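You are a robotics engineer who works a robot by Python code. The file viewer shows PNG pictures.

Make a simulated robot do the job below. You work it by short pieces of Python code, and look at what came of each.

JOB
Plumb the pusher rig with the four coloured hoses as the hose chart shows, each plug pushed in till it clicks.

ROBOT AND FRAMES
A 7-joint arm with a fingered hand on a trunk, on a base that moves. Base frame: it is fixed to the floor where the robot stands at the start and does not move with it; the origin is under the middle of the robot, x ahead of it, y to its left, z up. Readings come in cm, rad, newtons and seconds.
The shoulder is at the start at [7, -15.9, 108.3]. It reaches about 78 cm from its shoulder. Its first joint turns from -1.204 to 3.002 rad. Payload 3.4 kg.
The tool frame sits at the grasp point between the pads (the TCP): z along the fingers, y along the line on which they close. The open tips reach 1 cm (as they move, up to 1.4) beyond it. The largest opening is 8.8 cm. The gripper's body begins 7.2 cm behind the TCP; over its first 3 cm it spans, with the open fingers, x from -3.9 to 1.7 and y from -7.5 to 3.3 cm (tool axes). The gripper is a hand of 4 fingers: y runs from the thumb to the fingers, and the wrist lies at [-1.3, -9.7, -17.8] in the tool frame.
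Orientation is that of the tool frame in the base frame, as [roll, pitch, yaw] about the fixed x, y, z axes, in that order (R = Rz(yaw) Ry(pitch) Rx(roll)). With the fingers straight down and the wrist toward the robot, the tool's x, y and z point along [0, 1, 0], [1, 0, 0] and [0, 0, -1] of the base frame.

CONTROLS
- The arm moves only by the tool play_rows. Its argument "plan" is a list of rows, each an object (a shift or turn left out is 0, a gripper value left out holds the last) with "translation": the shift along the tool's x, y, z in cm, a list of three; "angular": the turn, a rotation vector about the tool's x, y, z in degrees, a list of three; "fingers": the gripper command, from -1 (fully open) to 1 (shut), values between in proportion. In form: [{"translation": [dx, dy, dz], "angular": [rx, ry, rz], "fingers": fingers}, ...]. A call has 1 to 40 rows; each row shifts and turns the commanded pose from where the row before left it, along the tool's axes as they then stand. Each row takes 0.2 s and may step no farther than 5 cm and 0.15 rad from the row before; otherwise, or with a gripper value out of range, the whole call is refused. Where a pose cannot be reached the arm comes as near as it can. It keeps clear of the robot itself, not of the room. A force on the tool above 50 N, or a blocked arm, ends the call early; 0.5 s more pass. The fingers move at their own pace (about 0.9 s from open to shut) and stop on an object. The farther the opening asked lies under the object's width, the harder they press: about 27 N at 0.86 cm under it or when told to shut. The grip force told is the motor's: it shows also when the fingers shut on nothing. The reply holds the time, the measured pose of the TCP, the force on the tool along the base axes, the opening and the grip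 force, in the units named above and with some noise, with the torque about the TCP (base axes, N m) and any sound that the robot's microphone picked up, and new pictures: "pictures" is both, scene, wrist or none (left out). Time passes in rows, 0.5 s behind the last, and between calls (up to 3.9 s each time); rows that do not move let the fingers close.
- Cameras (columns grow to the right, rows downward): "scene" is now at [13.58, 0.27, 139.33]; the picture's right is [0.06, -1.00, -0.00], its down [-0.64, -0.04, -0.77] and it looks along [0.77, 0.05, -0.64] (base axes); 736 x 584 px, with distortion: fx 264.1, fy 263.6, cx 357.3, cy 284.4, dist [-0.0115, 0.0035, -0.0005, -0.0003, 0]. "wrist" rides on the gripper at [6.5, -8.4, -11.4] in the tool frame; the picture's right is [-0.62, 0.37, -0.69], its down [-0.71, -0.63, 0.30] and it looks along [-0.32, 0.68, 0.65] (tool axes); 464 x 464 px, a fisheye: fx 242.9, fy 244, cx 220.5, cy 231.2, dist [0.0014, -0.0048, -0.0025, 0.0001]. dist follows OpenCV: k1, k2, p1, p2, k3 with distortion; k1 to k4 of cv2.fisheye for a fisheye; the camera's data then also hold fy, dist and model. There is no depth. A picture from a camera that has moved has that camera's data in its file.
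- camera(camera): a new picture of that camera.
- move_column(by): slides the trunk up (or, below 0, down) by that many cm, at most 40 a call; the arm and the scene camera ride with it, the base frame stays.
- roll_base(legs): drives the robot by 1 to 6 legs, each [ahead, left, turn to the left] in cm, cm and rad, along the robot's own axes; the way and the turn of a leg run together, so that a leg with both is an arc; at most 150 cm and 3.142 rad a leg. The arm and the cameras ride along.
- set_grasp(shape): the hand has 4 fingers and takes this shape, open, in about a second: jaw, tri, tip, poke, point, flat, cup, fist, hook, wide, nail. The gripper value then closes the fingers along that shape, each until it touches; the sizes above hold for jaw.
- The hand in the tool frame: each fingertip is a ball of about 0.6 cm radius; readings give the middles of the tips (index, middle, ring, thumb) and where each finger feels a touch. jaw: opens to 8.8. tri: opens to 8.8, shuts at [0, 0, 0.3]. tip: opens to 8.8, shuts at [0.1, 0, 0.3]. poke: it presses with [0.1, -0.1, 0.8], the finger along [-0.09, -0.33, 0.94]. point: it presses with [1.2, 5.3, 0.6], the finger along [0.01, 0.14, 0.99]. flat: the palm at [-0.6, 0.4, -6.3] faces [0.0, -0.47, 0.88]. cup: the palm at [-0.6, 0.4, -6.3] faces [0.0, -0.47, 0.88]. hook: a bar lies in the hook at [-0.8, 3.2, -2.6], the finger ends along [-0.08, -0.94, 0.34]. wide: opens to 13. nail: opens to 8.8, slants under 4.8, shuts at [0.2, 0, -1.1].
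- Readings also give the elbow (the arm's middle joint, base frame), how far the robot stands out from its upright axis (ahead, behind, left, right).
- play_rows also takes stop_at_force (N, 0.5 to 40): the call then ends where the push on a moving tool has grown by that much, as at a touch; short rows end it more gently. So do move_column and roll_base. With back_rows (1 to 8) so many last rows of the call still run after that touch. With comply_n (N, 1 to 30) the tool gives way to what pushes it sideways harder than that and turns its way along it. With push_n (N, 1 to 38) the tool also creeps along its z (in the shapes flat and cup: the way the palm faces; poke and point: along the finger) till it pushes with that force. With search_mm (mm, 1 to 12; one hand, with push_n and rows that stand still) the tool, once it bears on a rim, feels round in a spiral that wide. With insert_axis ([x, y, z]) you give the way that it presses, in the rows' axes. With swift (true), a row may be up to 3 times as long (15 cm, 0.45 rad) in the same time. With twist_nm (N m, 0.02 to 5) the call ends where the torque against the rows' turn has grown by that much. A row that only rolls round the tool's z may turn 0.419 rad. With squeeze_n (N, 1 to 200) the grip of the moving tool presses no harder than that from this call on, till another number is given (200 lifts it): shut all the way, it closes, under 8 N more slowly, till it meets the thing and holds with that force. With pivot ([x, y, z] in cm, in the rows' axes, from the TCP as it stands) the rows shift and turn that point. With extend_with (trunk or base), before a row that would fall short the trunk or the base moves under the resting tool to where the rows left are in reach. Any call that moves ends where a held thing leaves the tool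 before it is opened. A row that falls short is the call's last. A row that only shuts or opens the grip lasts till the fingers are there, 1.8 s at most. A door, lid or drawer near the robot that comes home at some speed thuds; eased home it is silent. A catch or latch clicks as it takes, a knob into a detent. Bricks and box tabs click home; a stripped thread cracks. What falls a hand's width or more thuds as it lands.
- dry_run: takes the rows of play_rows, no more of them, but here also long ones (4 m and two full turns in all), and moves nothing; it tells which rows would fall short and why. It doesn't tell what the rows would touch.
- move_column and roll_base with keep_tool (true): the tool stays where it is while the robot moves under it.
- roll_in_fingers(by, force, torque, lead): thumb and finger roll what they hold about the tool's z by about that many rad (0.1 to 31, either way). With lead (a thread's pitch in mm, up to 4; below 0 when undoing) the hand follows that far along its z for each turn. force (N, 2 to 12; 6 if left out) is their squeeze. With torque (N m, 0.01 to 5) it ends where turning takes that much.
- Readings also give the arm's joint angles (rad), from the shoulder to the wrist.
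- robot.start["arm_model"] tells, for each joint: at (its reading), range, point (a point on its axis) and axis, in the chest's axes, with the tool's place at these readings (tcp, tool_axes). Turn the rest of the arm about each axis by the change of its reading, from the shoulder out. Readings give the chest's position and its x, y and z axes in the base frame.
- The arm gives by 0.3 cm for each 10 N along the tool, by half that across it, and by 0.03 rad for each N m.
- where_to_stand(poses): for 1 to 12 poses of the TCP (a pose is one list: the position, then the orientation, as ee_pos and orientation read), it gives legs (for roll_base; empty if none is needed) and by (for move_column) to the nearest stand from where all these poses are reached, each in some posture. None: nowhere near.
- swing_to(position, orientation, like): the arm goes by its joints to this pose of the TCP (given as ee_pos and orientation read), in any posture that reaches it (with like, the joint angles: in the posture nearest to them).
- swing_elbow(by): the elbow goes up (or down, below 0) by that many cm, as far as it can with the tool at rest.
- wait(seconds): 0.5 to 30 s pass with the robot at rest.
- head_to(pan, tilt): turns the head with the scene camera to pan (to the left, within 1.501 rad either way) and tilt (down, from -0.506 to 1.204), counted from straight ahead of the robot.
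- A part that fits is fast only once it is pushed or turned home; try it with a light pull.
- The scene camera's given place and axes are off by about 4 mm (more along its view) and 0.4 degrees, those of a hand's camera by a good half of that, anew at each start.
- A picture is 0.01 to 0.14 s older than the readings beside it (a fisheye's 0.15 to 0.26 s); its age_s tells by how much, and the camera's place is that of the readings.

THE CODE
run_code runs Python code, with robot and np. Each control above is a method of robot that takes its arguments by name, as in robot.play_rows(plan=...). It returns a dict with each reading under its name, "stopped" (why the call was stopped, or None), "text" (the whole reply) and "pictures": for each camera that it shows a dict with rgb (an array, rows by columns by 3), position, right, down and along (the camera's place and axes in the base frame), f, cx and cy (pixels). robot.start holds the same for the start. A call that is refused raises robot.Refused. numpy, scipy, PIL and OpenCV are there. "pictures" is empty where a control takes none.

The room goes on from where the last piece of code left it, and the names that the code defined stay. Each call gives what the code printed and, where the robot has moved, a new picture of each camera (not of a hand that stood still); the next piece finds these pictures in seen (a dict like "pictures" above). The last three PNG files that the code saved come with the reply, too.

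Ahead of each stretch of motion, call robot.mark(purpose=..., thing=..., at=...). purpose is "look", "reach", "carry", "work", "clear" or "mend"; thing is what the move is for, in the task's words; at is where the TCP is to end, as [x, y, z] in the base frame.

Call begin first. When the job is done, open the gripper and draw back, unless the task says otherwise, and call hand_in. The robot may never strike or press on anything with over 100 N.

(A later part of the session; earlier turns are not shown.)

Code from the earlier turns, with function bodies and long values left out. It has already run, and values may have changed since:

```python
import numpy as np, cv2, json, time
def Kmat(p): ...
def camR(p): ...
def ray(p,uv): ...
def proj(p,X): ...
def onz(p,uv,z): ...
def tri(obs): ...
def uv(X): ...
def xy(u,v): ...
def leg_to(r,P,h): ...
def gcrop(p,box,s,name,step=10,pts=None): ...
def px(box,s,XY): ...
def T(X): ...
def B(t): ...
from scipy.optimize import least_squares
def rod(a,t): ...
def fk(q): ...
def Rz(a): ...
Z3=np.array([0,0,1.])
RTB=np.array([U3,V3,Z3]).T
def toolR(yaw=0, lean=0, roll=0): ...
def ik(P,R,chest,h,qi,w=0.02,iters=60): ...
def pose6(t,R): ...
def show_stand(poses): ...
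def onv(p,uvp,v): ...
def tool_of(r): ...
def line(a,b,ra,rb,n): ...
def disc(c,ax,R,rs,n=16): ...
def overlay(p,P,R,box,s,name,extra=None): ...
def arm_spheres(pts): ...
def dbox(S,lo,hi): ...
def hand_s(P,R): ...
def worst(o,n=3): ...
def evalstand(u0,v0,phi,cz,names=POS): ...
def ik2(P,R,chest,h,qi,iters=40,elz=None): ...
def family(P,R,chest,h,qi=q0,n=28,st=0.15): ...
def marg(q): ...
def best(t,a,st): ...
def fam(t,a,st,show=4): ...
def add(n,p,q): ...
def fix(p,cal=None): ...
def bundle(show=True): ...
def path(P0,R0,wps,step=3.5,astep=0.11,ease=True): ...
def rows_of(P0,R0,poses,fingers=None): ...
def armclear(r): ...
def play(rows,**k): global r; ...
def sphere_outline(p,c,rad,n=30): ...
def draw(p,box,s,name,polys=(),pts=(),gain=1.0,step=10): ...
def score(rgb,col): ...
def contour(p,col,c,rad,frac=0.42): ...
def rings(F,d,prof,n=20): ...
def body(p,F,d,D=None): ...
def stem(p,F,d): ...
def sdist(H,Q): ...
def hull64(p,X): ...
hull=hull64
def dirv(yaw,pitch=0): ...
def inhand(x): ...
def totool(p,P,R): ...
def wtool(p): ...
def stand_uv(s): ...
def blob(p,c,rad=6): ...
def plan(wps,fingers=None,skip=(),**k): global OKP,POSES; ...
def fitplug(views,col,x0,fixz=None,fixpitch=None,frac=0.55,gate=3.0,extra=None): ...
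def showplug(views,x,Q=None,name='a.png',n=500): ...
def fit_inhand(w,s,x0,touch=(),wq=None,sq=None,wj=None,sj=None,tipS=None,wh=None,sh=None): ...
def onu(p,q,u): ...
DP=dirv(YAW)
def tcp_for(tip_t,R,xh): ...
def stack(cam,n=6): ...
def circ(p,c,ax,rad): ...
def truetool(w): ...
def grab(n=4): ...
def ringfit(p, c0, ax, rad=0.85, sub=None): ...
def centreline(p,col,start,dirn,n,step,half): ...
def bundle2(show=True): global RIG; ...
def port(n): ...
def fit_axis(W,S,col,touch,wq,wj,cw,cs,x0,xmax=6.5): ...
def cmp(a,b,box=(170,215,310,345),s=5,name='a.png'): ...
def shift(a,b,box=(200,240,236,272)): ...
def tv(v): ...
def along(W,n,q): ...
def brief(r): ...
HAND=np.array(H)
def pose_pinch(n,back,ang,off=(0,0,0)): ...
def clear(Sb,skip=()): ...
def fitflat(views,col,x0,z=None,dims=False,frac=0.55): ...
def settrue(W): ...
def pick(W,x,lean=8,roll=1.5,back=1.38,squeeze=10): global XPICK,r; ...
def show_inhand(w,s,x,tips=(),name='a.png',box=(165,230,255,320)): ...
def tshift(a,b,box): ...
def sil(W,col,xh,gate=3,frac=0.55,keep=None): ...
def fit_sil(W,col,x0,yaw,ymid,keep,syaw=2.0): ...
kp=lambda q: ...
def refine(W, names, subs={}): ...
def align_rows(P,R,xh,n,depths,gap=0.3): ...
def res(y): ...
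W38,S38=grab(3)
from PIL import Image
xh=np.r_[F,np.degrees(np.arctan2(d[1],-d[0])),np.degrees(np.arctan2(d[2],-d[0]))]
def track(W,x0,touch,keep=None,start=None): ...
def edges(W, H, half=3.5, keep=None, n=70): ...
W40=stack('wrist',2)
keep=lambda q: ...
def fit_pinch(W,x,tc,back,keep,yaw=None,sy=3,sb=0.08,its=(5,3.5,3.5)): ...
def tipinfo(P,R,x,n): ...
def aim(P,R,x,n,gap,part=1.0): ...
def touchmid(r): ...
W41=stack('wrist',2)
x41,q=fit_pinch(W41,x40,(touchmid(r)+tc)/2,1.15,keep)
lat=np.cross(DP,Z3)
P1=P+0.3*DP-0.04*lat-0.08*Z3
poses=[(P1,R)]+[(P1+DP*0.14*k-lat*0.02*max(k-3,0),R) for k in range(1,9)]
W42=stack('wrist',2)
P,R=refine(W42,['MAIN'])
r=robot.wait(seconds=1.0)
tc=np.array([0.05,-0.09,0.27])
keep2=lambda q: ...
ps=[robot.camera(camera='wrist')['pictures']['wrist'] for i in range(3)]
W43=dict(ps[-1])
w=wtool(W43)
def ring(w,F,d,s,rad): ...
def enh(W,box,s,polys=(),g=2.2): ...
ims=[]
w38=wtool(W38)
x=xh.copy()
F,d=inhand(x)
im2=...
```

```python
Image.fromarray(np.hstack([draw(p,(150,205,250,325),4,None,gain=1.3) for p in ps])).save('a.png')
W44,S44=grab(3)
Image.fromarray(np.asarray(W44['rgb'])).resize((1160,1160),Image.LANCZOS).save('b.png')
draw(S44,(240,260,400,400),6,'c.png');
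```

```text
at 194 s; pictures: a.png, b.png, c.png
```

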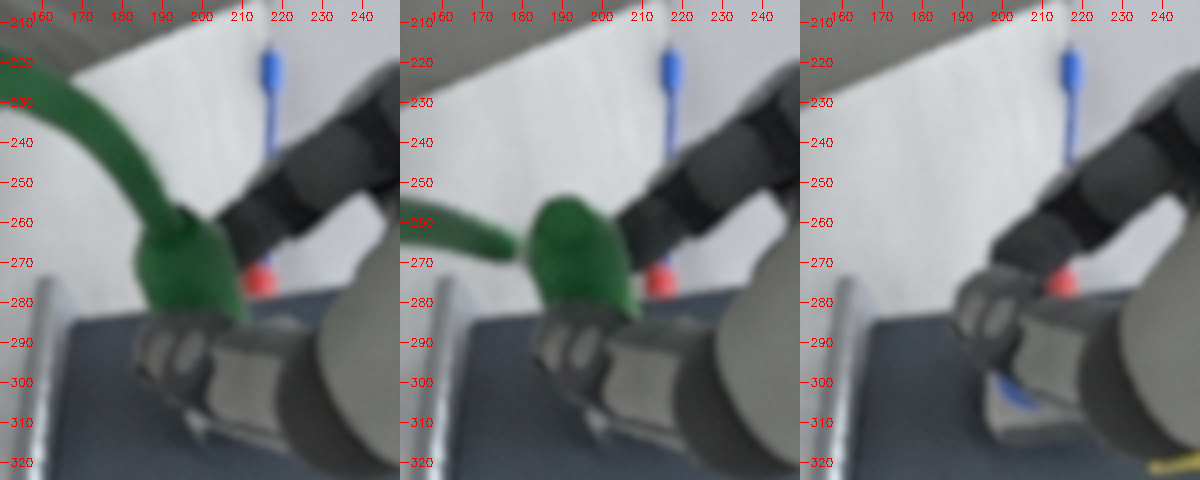

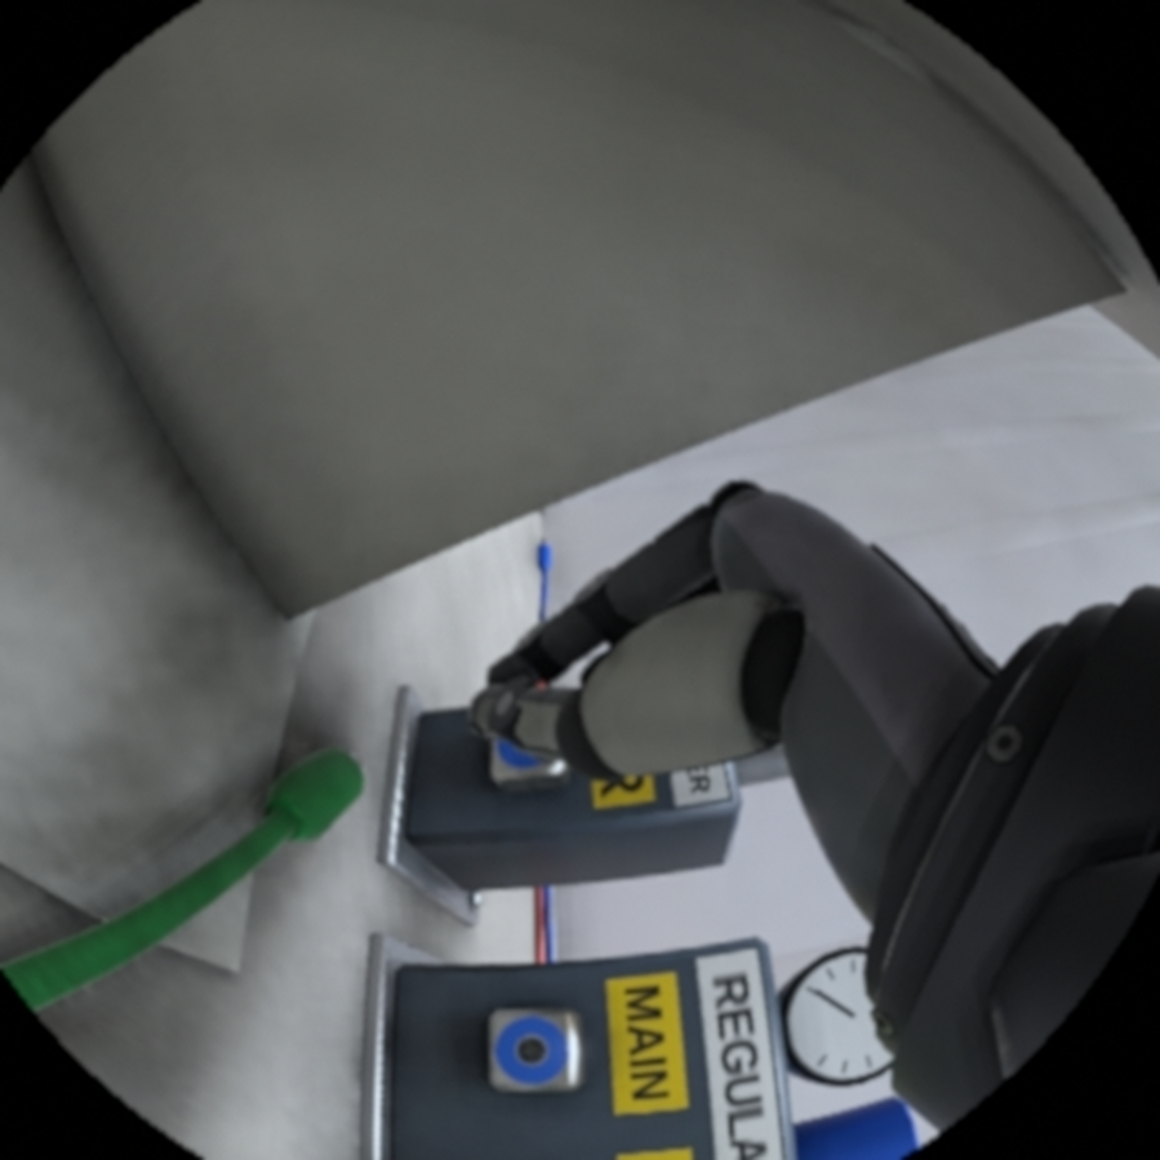

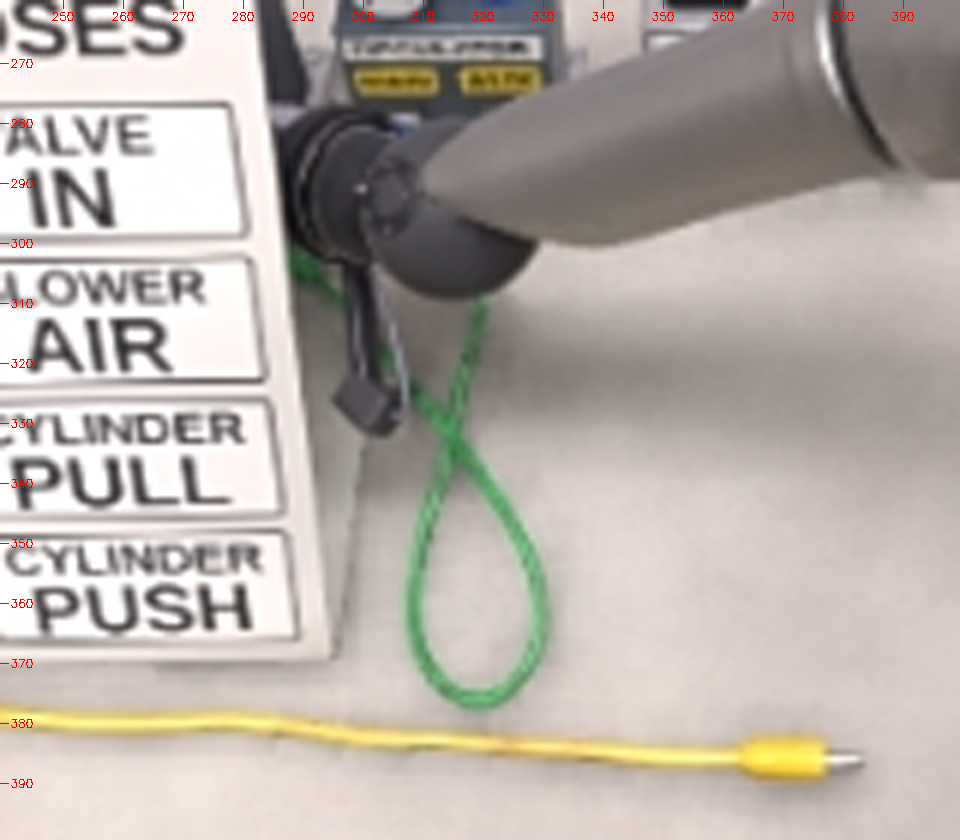

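```python
p=fix(W44); s=fix(S44)
print(T(onz(p,(128,316),83.1)),T(onz(p,(116,327),83.4)))
draw(S44,(275,285,315,325),20,'c.png',gain=1.3)
x,Q=fitplug([p],'green',[53,30.5,82.9,130,-10],gate=4,extra=lambda x:[(x[2]-82.85)/0.1]); print(x)
showplug([p],x,Q,n=800)
draw(W44,(60,270,200,410),7,'b.png',gain=1.5);
```

```text
[54.205 29.512 83.1  ] [55.485 28.108 83.4  ]
[ 53.335  30.53   82.855 131.735  -6.636  -1.131]
at 194 s; pictures: c.png, a.png, b.png
```

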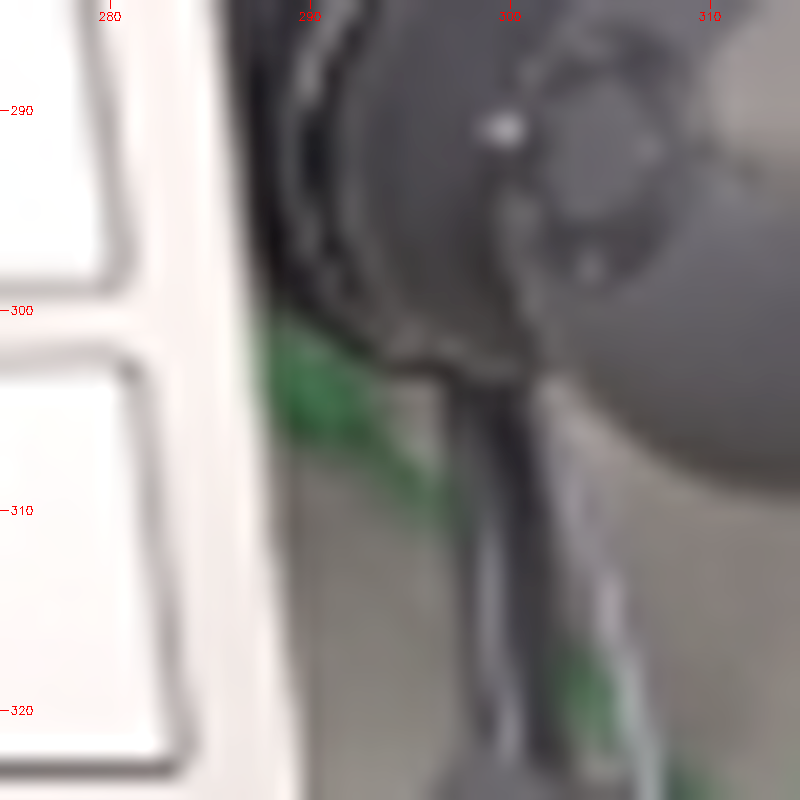

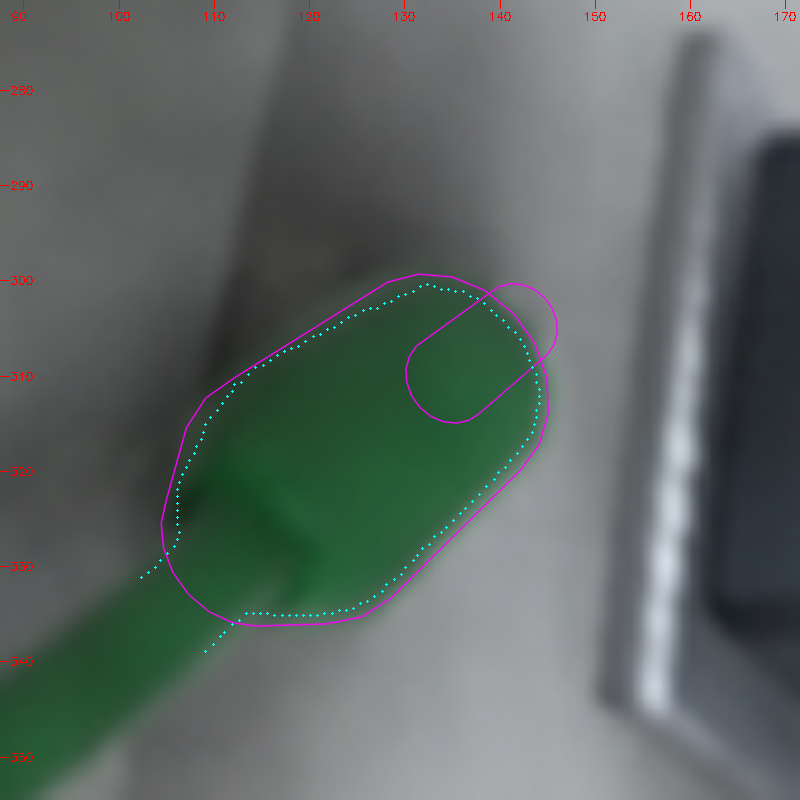

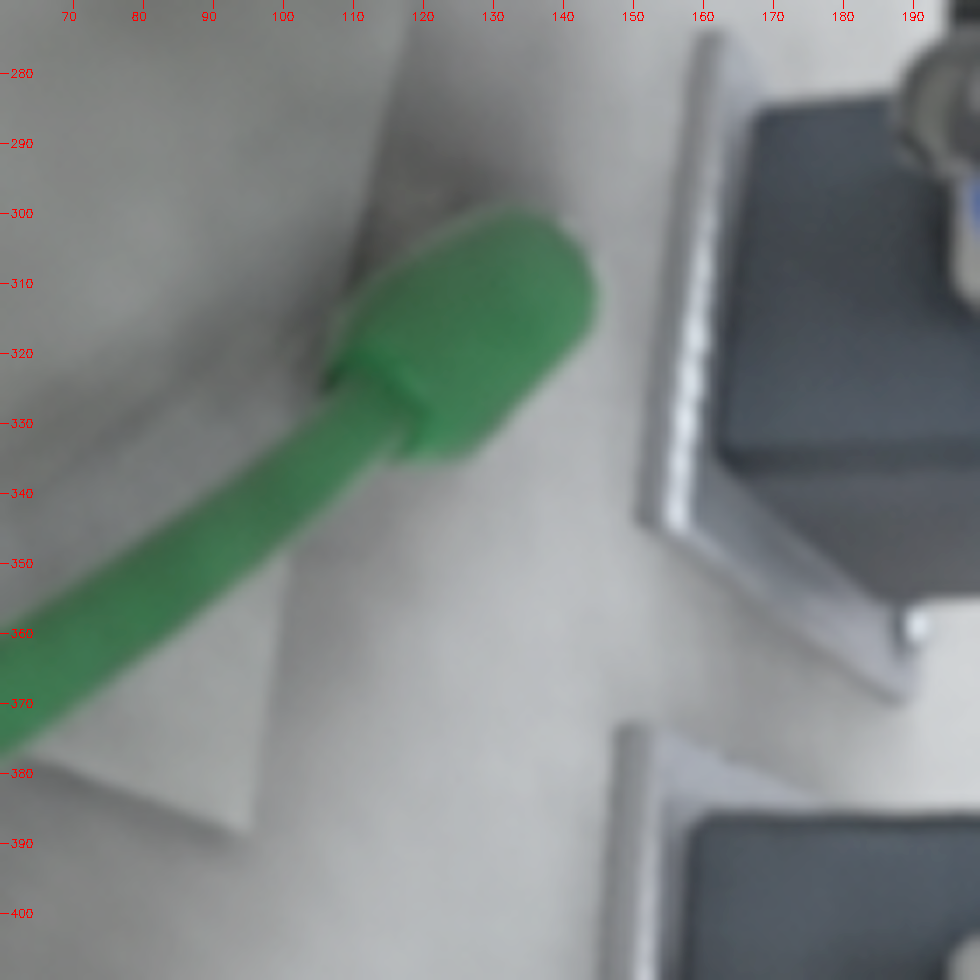

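```python
XP=x[:5].copy()
for yaw in (132,122,112):
  for lean in (5,10,15,20):
    out=[]
    for roll in (-6,0,6):
        Rg=toolR(yaw,lean,roll); c=B([54.6,30.0,82.85])-Rg@np.array([0.2,0,-0.6])
        out.append(str(worst(clear(hand_s(c,Rg),('table',)),2)))
    print(yaw,lean,' | '.join(out))
# foot edge check
for q in [(117,278),(110,312),(101,352),(95,388),(66,378)]: print(T(onz(p,q,82.35)))
```

```text
132 5 [('reg', -0.6, 12), ('regtop', 0.2, 0)] | [('regtop', -1.1, 0), ('reg', -0.9, 12)] | [('regtop', -2.3, 0), ('reg', -1.2, 1)]
132 10 [('reg', -0.1, 12), ('regtop', 0.9, 0)] | [('reg', -0.8, 12), ('regtop', -0.6, 0)] | [('regtop', -2.2, 0), ('reg', -1.0, 1)]
132 15 [('reg', 0.6, 12), ('regtop', 1.5, 0)] | [('reg', -0.2, 12), ('regtop', 0.0, 0)] | [('regtop', -1.6, 0), ('reg', -0.9, 12)]
132 20 [('reg', 1.2, 12), ('rib', 1.8, 68)] | [('reg', 0.5, 12), ('regtop', 0.8, 0)] | [('regtop', -0.7, 0), ('reg', -0.2, 12)]
122 5 [('reg', -0.3, 12), ('regtop', 0.9, 0)] | [('reg', -0.9, 11), ('regtop', -0.4, 0)] | [('regtop', -1.9, 0), ('reg', -0.9, 11)]
122 10 [('reg', 0.5, 12), ('rib', 1.8, 62)] | [('reg', -0.1, 11), ('regtop', 0.5, 0)] | [('regtop', -0.9, 0), ('reg', -0.7, 11)]
122 15 [('reg', 1.2, 12), ('rib', 1.7, 62)] | [('reg', 0.6, 12), ('regtop', 1.4, 0)] | [('reg', 0.0, 11), ('regtop', 0.2, 0)]
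122 20 [('rib', 1.7, 62), ('reg', 2.0, 12)] | [('reg', 1.4, 12), ('rib', 2.1, 62)] | [('reg', 0.8, 12), ('regtop', 1.4, 0)]
112 5 [('reg', 0.2, 11), ('regtop', 1.7, 11)] | [('reg', -0.3, 11), ('regtop', 0.7, 0)] | [('reg', -0.7, 11), ('regtop', -0.4, 0)]
112 10 [('reg', 1.1, 11), ('rib', 1.7, 27)] | [('reg', 0.6, 11), ('regtop', 1.9, 0)] | [('reg', 0.1, 11), ('regtop', 0.8, 0)]
112 15 [('rib', 1.7, 27), ('reg', 2.0, 12)] | [('reg', 1.4, 11), ('rib', 2.3, 62)] | [('reg', 1.0, 11), ('regtop', 2.1, 0)]
112 20 [('rib', 1.7, 27), ('fAIR', 2.7, 71)] | [('rib', 2.2, 62), ('reg', 2.3, 11)] | [('reg', 1.9, 11), ('plugAUX', 2.0, 18)]
[52.067 28.674 82.35 ]
[54.305 28.745 82.35 ]
[56.712 28.614 82.35 ]
[58.679 28.546 82.35 ]
[58.698 26.424 82.35 ]
at 194 s; pictures: none, as the robot has not moved
```

```python
Rg=toolR(120,16,-2); cpin=np.array([54.55,29.95,82.9]); Pp=T(B(cpin)-Rg@np.array([0.2,0,2.2]))
robot.mark(purpose='mend',thing='green hose plug that slipped out of the pinch',at=B(Pp).tolist())
r=robot.set_grasp(shape='nail'); brief(r)
rows=plan([(np.array([52.3,30.3,87.6]),(92,25,15)),(np.array([54.3,29.7,86.6]),(112,18,3)),(Pp,Rg)],fingers=0.32,skip=('table',),step=1.2,astep=0.08)
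if OKP:
    play(rows+[{}])
    W45,S45=grab(3)
    draw(W45,(130,200,280,350),7,'a.png',gain=1.6)
```

```text
t 195.4 | TCP [51.05 30.87 87.51] F(u,v,z) [1.  0.2 0.8] mean None open 8.02 grip 0.1
  q [1.539, 0.457, 0.944, 1.452, -0.396, 0.403, -1.452] elbow [ 87.  13. 116.] base [ 75.6 -27. ] 21.5 chest z 118.47
   fingertips: [[-0.02, 4.74, 0.33], [-0.67, -0.27, -3.99], [-2.09, -0.62, -4.7], [0.03, -4.61, 0.22]]
13 rows; min hand clearance (('rib', 1.1, 27), 0) every row is in reach
t 198.9 | TCP [54.6  29.57 85.04] F(u,v,z) [-0.5  0.4 -0.2] mean None open 2.92 grip 0.1
  q [1.524, 0.354, 1.026, 0.979, -0.548, -0.709, -1.712] elbow [ 84.  13. 115.] base [ 75.6 -27. ] 21.5 chest z 118.47
   fingertips: [[0.11, 2.06, -1.19], [-0.71, -0.29, -3.88], [-2.04, -0.6, -4.61], [0.28, -2.1, -1.19]]
at 199 s; pictures: scene, wrist, a.png
```

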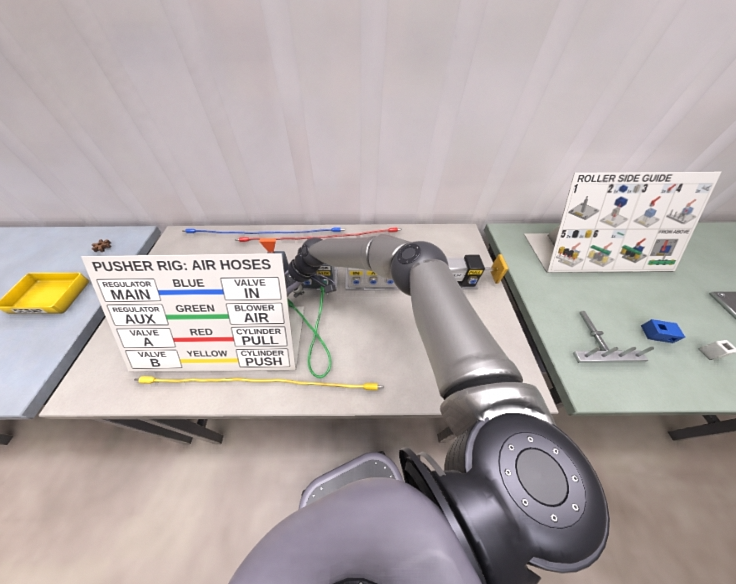

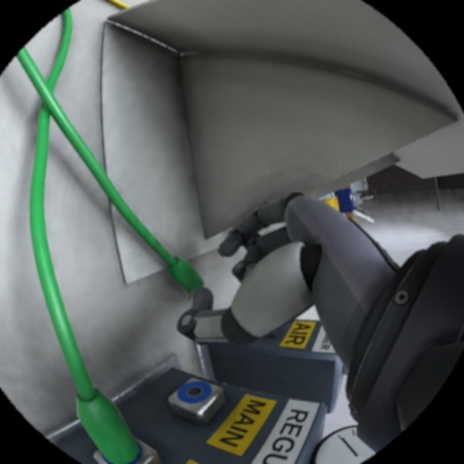

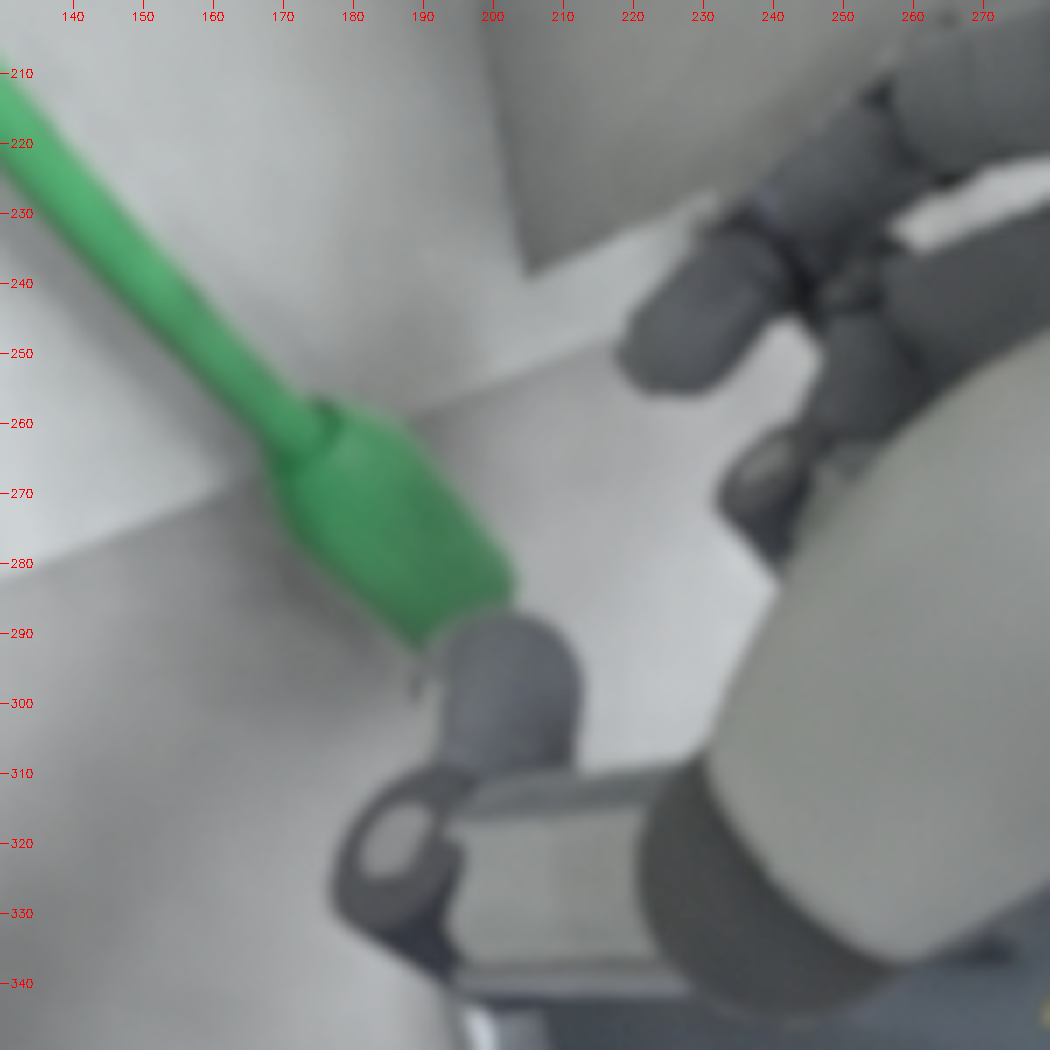

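```python
w=wtool(W45)
def onx(w,q,x0):
    o,dv=w['position'],None
    rr=ray(w,q); dv=rr[1] if isinstance(rr,tuple) else rr
    return o+dv*(x0-o[0])/dv[0]
for nm,q,x0 in [('thumb tip',(202.5,297.5),0.28),('thumb dip',(187,323),0.28),('nail mark',(189,298),0.6),('nail mark',(189,298),0.28),('index tip',(226,248),0.15),('index dip',(239,235),0.2),('index pip',(259,218),0.25),('mid dip',(239,270),-0.75)]:
    print(nm,onx(w,q,x0).round(2))
x,Q=fitplug([fix(W44),fix(W45)],'green',XP,gate=2.5); print(x)
showplug([fix(W44),fix(W45)],x,Q,n=600,name='b.png')
draw(W45,(175,275,225,325),18,'a.png',[sphere_outline(w,np.array([0.28,-2.1,-1.19]),0.55)],gain=1.2);
```

```text
thumb tip [ 0.28 -2.09 -1.12]
thumb dip [ 0.28 -3.8  -0.92]
nail mark [ 0.6  -2.26 -0.36]
nail mark [ 0.28 -1.93  0.24]
index tip [ 0.15  2.3  -0.69]
index dip [ 0.2   3.22 -1.53]
index pip [ 0.25  4.29 -2.96]
mid dip [-0.75  0.75 -1.81]
[ 53.077  31.01   82.585 133.564  -3.386  -0.753   0.745]
at 199 s; pictures: b.png, a.png
```

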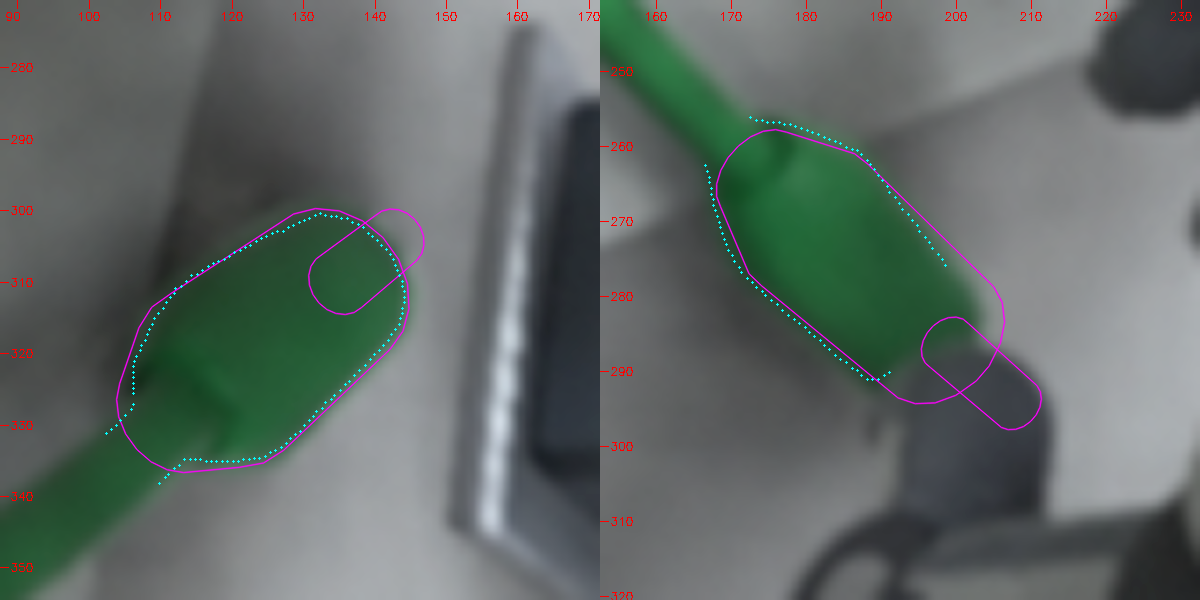

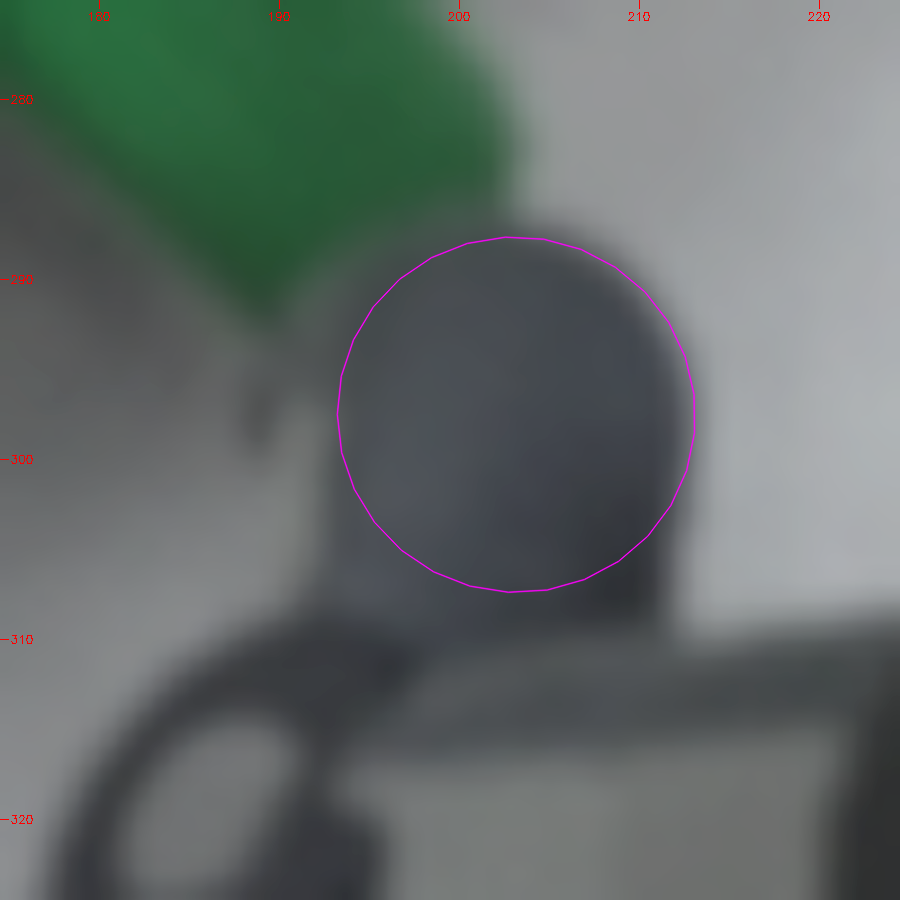

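```python
HAND_TIP=HAND.copy()
def seg(a,b,ra,rb,n=3): return [list(np.array(a)+(np.array(b)-a)*t)+[ra+(rb-ra)*t] for t in np.linspace(0,1,n)]
HAND_NAIL=np.array(HAND_TIP[:40].tolist()+seg([0,-2.6,-6.6],[0.1,-3.3,-4.3],1.3,1.3)+seg([0.15,-3.2,-3.3],[0.25,-3.0,-1.2],0.8,0.7)+seg([0.25,-2.4,-1.2],[0.25,-1.3,-1.19],0.6,0.6,2)
  +seg([0.4,2.4,-6.4],[0.25,3.4,-3.5],0.8,0.75)+seg([0.25,3.0,-3.0],[0.2,2.4,-2.2],0.7,0.6,2)+seg([0.2,1.9,-1.7],[0.15,1.3,-1.19],0.6,0.6,2)
  +seg([-1,2.3,-6.4],[-0.8,2.7,-3.5],0.7,0.7)+seg([-0.8,1.6,-3.0],[-0.75,0.4,-2.55],0.65,0.62,2)+seg([-2.4,2.3,-6.4],[-2.3,2.6,-3.6],0.7,0.7)+seg([-2.25,1.5,-3.3],[-2.15,0.3,-3.1],0.65,0.62,2)+[[-2.04,-0.6,-4.6,0.6]])
HAND=HAND_NAIL
PN=np.array([0.2,0,-1.19])
x,Q=fitplug([fix(W45)],'green',[53.3,30.6,82.83,132,-7],fixz=82.83,fixpitch=-7,gate=3); print(x); XP=x[:5]
showplug([fix(W45),fix(W44)],x,None,n=600,name='b.png')
for yaw,lean,roll in [(124,16,-1),(128,18,-1),(130,20,-1),(132,22,0),(130,22,0)]:
    Rg=toolR(yaw,lean,roll); c=B(XP[:3])-1.3*dirv(XP[3],XP[4]); print(yaw,lean,roll,T(c),worst(clear(hand_s(c-Rg@PN,Rg),('table',)),3))
w=wtool(W45)
for X in [(0.2,0,-1.19),(-0.95,0,-0.65),(-2.3,0,0),(-1.1,0,-1.0),(-2.6,0,-0.9)]: print(X,proj(w,np.array(X,float)))
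```

```text
[ 49.955  31.919  79.07  132.185  -7.058   2.201]
124 16 -1 [50.822 30.963 79.23 ] [('plugAUX', -1.1, 18), ('reg', -0.5, 0), ('rib', -0.4, 27)]
128 18 -1 [50.822 30.963 79.23 ] [('plugAUX', -1.5, 18), ('reg', -0.7, 0), ('rib', -0.5, 27)]
130 20 -1 [50.822 30.963 79.23 ] [('plugAUX', -1.6, 18), ('reg', -0.8, 0), ('rib', -0.6, 27)]
132 22 0 [50.822 30.963 79.23 ] [('plugAUX', -1.6, 18), ('reg', -1.1, 0), ('rib', -0.8, 49)]
130 22 0 [50.822 30.963 79.23 ] [('plugAUX', -1.6, 18), ('reg', -0.8, 0), ('rib', -0.7, 49)]
(0.2, 0, -1.19) [218.105 270.909]
(-0.95, 0, -0.65) [223.552 284.324]
(-2.3, 0, 0) [229.047 298.193]
(-1.1, 0, -1.0) [228.914 284.89 ]
(-2.6, 0, -0.9) [241.545 299.092]
at 199 s; pictures: b.png
```

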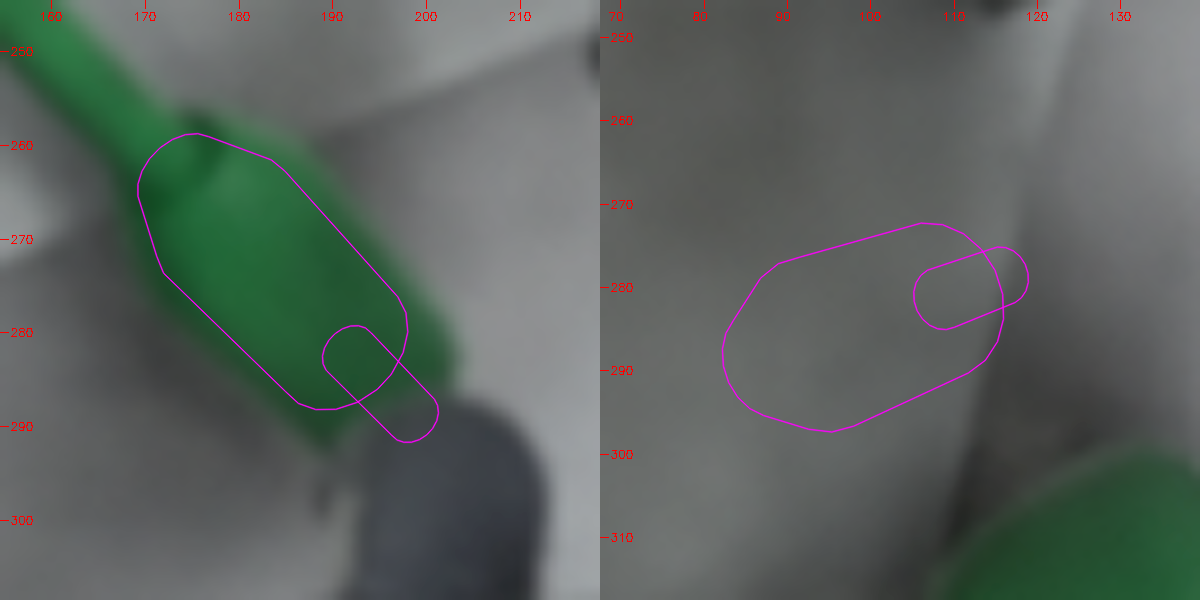

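```python
def fitz(p,col,x0,z,pitch,keep=None,frac=0.5):
    x=np.array([x0[0],x0[1],x0[3],0.])
    for g in (7,3,2.5):
        H=body(p,B([x[0],x[1],z]),dirv(x[2],pitch)); q=contour(p,col,H.mean(0),np.ptp(H,axis=0).max()*0.8+8,frac); q=q[np.abs(sdist(H,q))<g*(1 if p['model']=='fisheye' else 0.5)]
        if keep is not None: q=q[keep(q)]
        x=least_squares(lambda x:np.r_[sdist(body(p,B([x[0],x[1],z]),dirv(x[2],pitch)),q)-x[3],x[3]*2],x,loss='soft_l1',f_scale=0.4).x
    return np.array([x[0],x[1],z,x[2],pitch]),q,x[3]
XP,q,b=fitz(fix(W45),'green',[53.3,30.6,0,132],82.83,-7,lambda q:~((q[:,1]>285)&(q[:,0]>189))); print(XP,b)
showplug([fix(W45),fix(W44)],XP,[q,()],n=600,name='b.png')
for yaw,lean,roll in [(124,16,-1),(128,18,-1),(130,20,-1),(132,22,0),(130,22,0)]:
    Rg=toolR(yaw,lean,roll); c=B(XP[:3])-1.3*dirv(XP[3],XP[4]); print(yaw,lean,roll,T(c),worst(clear(hand_s(c-Rg@PN,Rg),('table',)),3))
```

```text
[ 53.74   30.715  82.83  131.886  -7.   ] -0.5647208865595159
124 16 -1 [54.602 29.755 82.988] [('reg', 0.8, 12), ('rib', 1.3, 50), ('regtop', 1.5, 0)]
128 18 -1 [54.602 29.755 82.988] [('reg', 0.7, 12), ('regtop', 1.2, 0), ('rib', 1.5, 50)]
130 20 -1 [54.602 29.755 82.988] [('reg', 0.8, 12), ('regtop', 1.3, 0), ('rib', 1.7, 50)]
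132 22 0 [54.602 29.755 82.988] [('reg', 0.8, 12), ('regtop', 1.1, 0), ('fMAIN', 1.8, 42)]
130 22 0 [54.602 29.755 82.988] [('reg', 1.0, 12), ('regtop', 1.4, 0), ('rib', 1.7, 50)]
at 199 s; pictures: b.png
```

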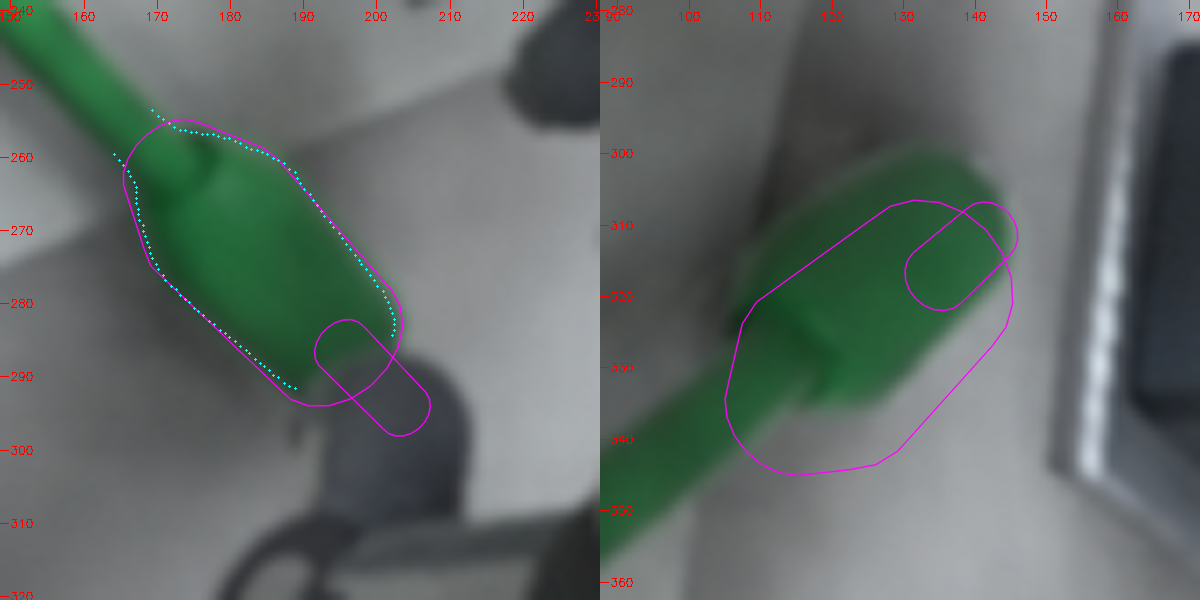

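```python
P,R=W45['tool']
Rg=toolR(128,19,-1); c=B(XP[:3])-1.25*dirv(XP[3],XP[4])+RTB@np.array([-0.08,-0.03,0]); c[2]=83.6
P1=c-Rg@PN
poses=path(P,R,[(P1+Z3*1.3,Rg),(P1,Rg)],step=0.6,astep=0.06,ease=False)+[(P1-Z3*0.14*k,Rg) for k in range(1,9)]
rows=rows_of(P,R,poses,0.32)
print(len(rows),robot.dry_run(plan=rows)['text'].split('fingertips')[0])
robot.mark(purpose='reach',thing='green hose plug',at=(P1-Z3*0.6).tolist())
play(rows,stop_at_force=2.5,pictures='wrist')
Wa=r['pictures']['wrist']; Pm,Rm=tool_of(r); print('ball z',T(Pm+Rm@PN))
draw(Wa,(150,215,290,345),7,'a.png',gain=1.6);
```

```text
13 every row is in reach

t 201.9 | TCP [54.11 30.12 81.96] F(u,v,z) [1.  0.5 2. ] mean None open 3.0 grip 0.0
  q [1.377, 0.26, 1.124, 0.712, -0.513, -0.864, -1.997] elbow [ 82.  12. 112.] base [ 75.6 -27. ] 21.5 chest z 118.47
   fingertips: [[0.11, 2.06, -1.19], [-0.71, -0.29, -3.88], [-2.04, -0.6, -4.61], [0.13, -2.19, -1.25]]
   touch: [[0.31, 1.87, -0.38], -, -, -]
   stopped in row 12: the force on the tool changed by as much as was asked; the commanded pose now lies on the row's line, as far along as the tool got
ball z [54.454 29.651 83.02 ]
at 202 s; pictures: scene, wrist, a.png
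```

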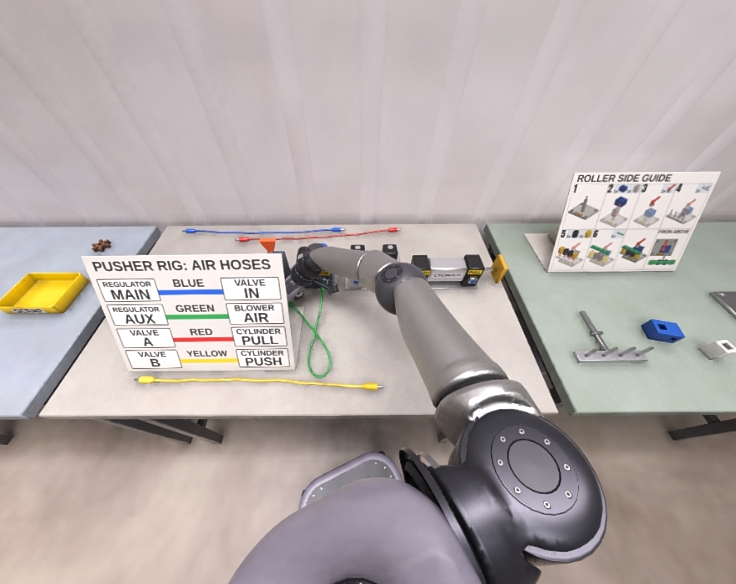

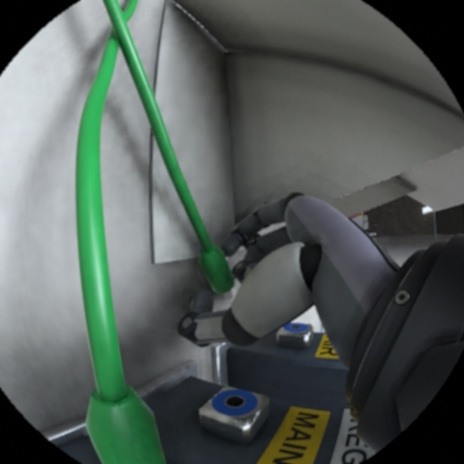

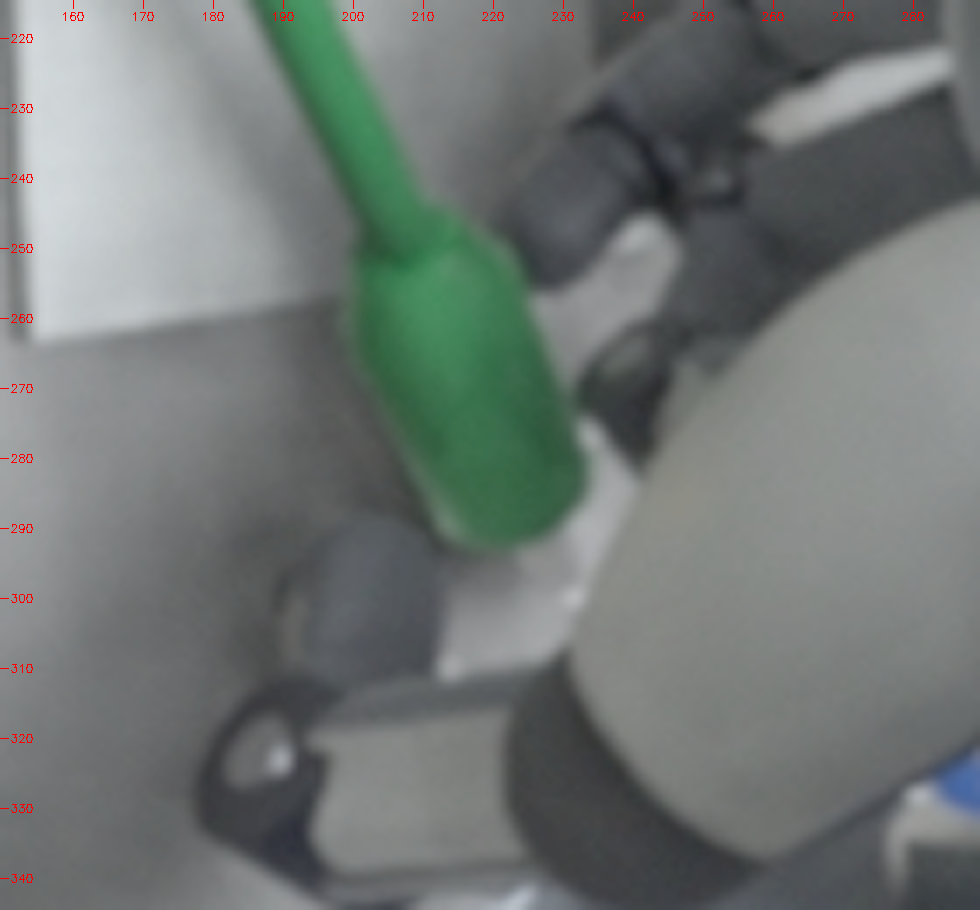

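```python
robot.mark(purpose='reach',thing='green hose plug',at=list(r['ee_pos']))
play([{'fingers':1.0},{},{},{}],squeeze_n=5,push_n=3,pictures='wrist')
Wb=r['pictures']['wrist']; Pm,Rm=tool_of(r); print('ball z',T(Pm+Rm@PN))
cmp(Wa,Wb,box=(170,225,270,335),s=7)
```

```text
t 204.8 | TCP [54.05 30.07 82.1 ] F(u,v,z) [-0.8  0.   3.6] mean [ 0.3 -0.5  2.4] open 1.1 grip 5.0
  q [1.375, 0.255, 1.124, 0.703, -0.511, -0.866, -1.997] elbow [ 82.  12. 112.] base [ 75.6 -27. ] 21.5 chest z 118.47
   fingertips: [[0.3, 0.98, -1.11], [-0.71, -0.21, -4.67], [-2.13, -0.35, -5.22], [0.18, -1.45, -1.04]]
   touch: [[0.26, 0.84, -0.77], -, -, [0.25, -1.01, -1.14]]
ball z [54.392 29.606 83.159]
at 205 s; pictures: scene, wrist, a.png
```

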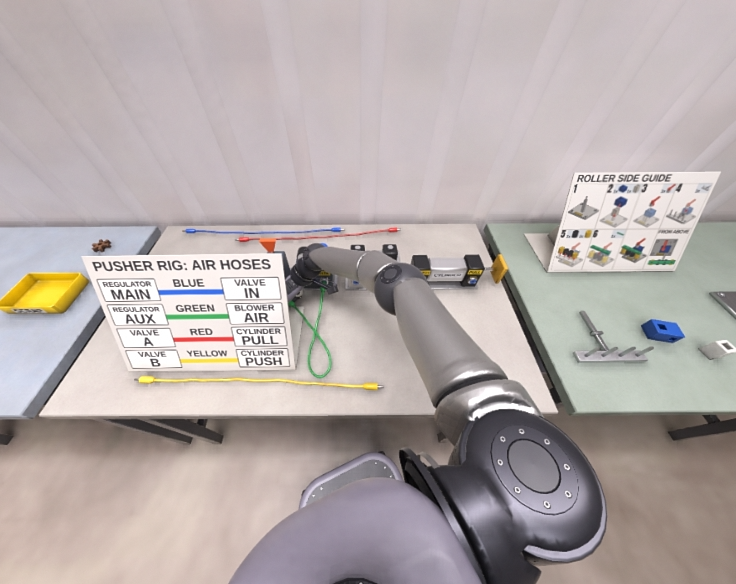

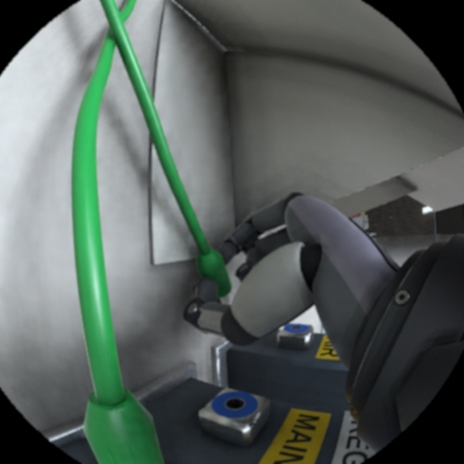

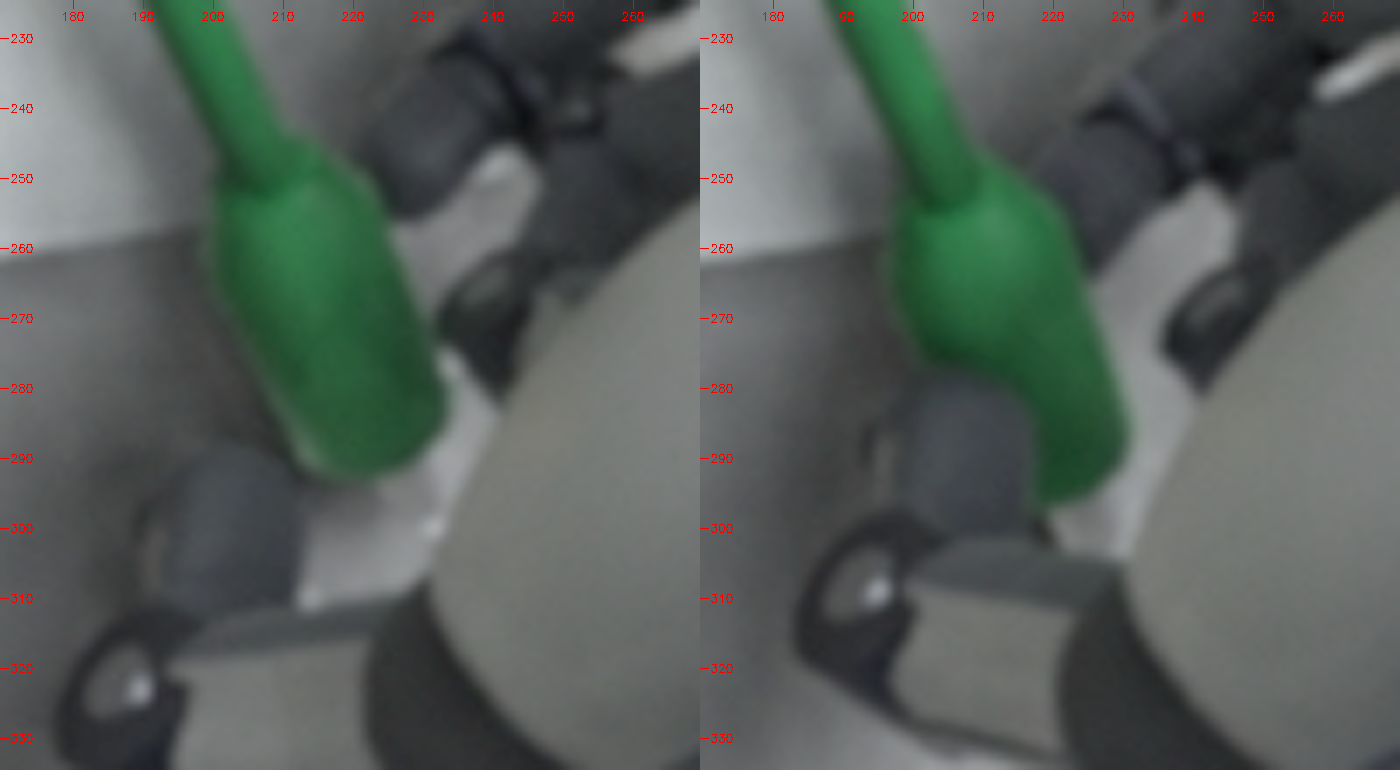

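```python
W46=stack('wrist',3); W46['tool']=truetool(W46); w=wtool(W46)
def keepN(w,tt):
    c=proj(w,np.array(tt,float))
    def k(q):
        # leave out the thumb's tip and link
        a=c; b=c+np.array([-4,22]); t=np.clip(((q-a)@(b-a))/((b-a)@(b-a)),0,1); dd=np.linalg.norm(q-(a+t[:,None]*(b-a)),axis=1)
        return (dd>12.5)&(q[:,1]<c[1]+11)
    return k
def fitN(W,col,x0,ft,sz=0.12,show=True,frac=0.5):
    w=wtool(W); x=np.r_[x0[:5],-0.5]; mid=(np.array(ft[0])+np.array(ft[3]))/2; k=keepN(w,ft[3])
    for g in (8,4,2.5):
        F,d=inhand(x); H=body(w,F,d); q=contour(w,col,H.mean(0),45,frac); q=q[np.abs(sdist(H,q))<g]; q=q[k(q)]
        j=proj(w,F-d*3.38); ax=proj(w,F-d*4.4)-j; ax/=np.linalg.norm(ax); q=q[(q-j)@ax<-0.5]
        def res(x):
            F,d=inhand(x); v=mid-F; v=v-(v@d)*d
            return np.r_[(sdist(body(w,F,d),q)-x[5])*0.8,v[1]/0.05,v[0]/sz,v[2]/sz,(x[5]+0.4)*4]
        x=least_squares(res,x,loss='soft_l1',f_scale=1.0).x
    F,d=inhand(x); v=mid-F
    print('x',x.round(2),'tip',(F+1.5*d).round(2),'back %.2f'%(-(v@d)),'axis-mid',(-(v-(v@d)*d)).round(2),'rms %.2f'%np.sqrt(np.mean((sdist(body(w,F,d),q)-x[5])**2)),len(q))
    im=draw(W,(180,232,255,322),8,None,[body(w,F,d),stem(w,F,d)],q,gain=1.4)
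    return x[:5],im
x46,im=fitN(W46,'green',np.array([-1.0,-0.2,-0.5,3,26.]),r['fingertips'])
P,R=W46['tool']; F,d=inhand(x46); print(T(P+R@F),RTB.T@(R@d))
Image.fromarray(np.hstack([im,draw(W46,(180,232,255,322),8,None,gain=1.4)])).save('a.png')
```

```text
x [-0.99 -0.26 -0.35  0.04 28.27  0.16] tip [-2.31 -0.26  0.36] back 1.43 axis-mid [ 0.03 -0.03  0.05] rms 0.48 108
[53.675 30.966 82.629] [-0.61   0.776 -0.16 ]
at 205 s; pictures: a.png
```

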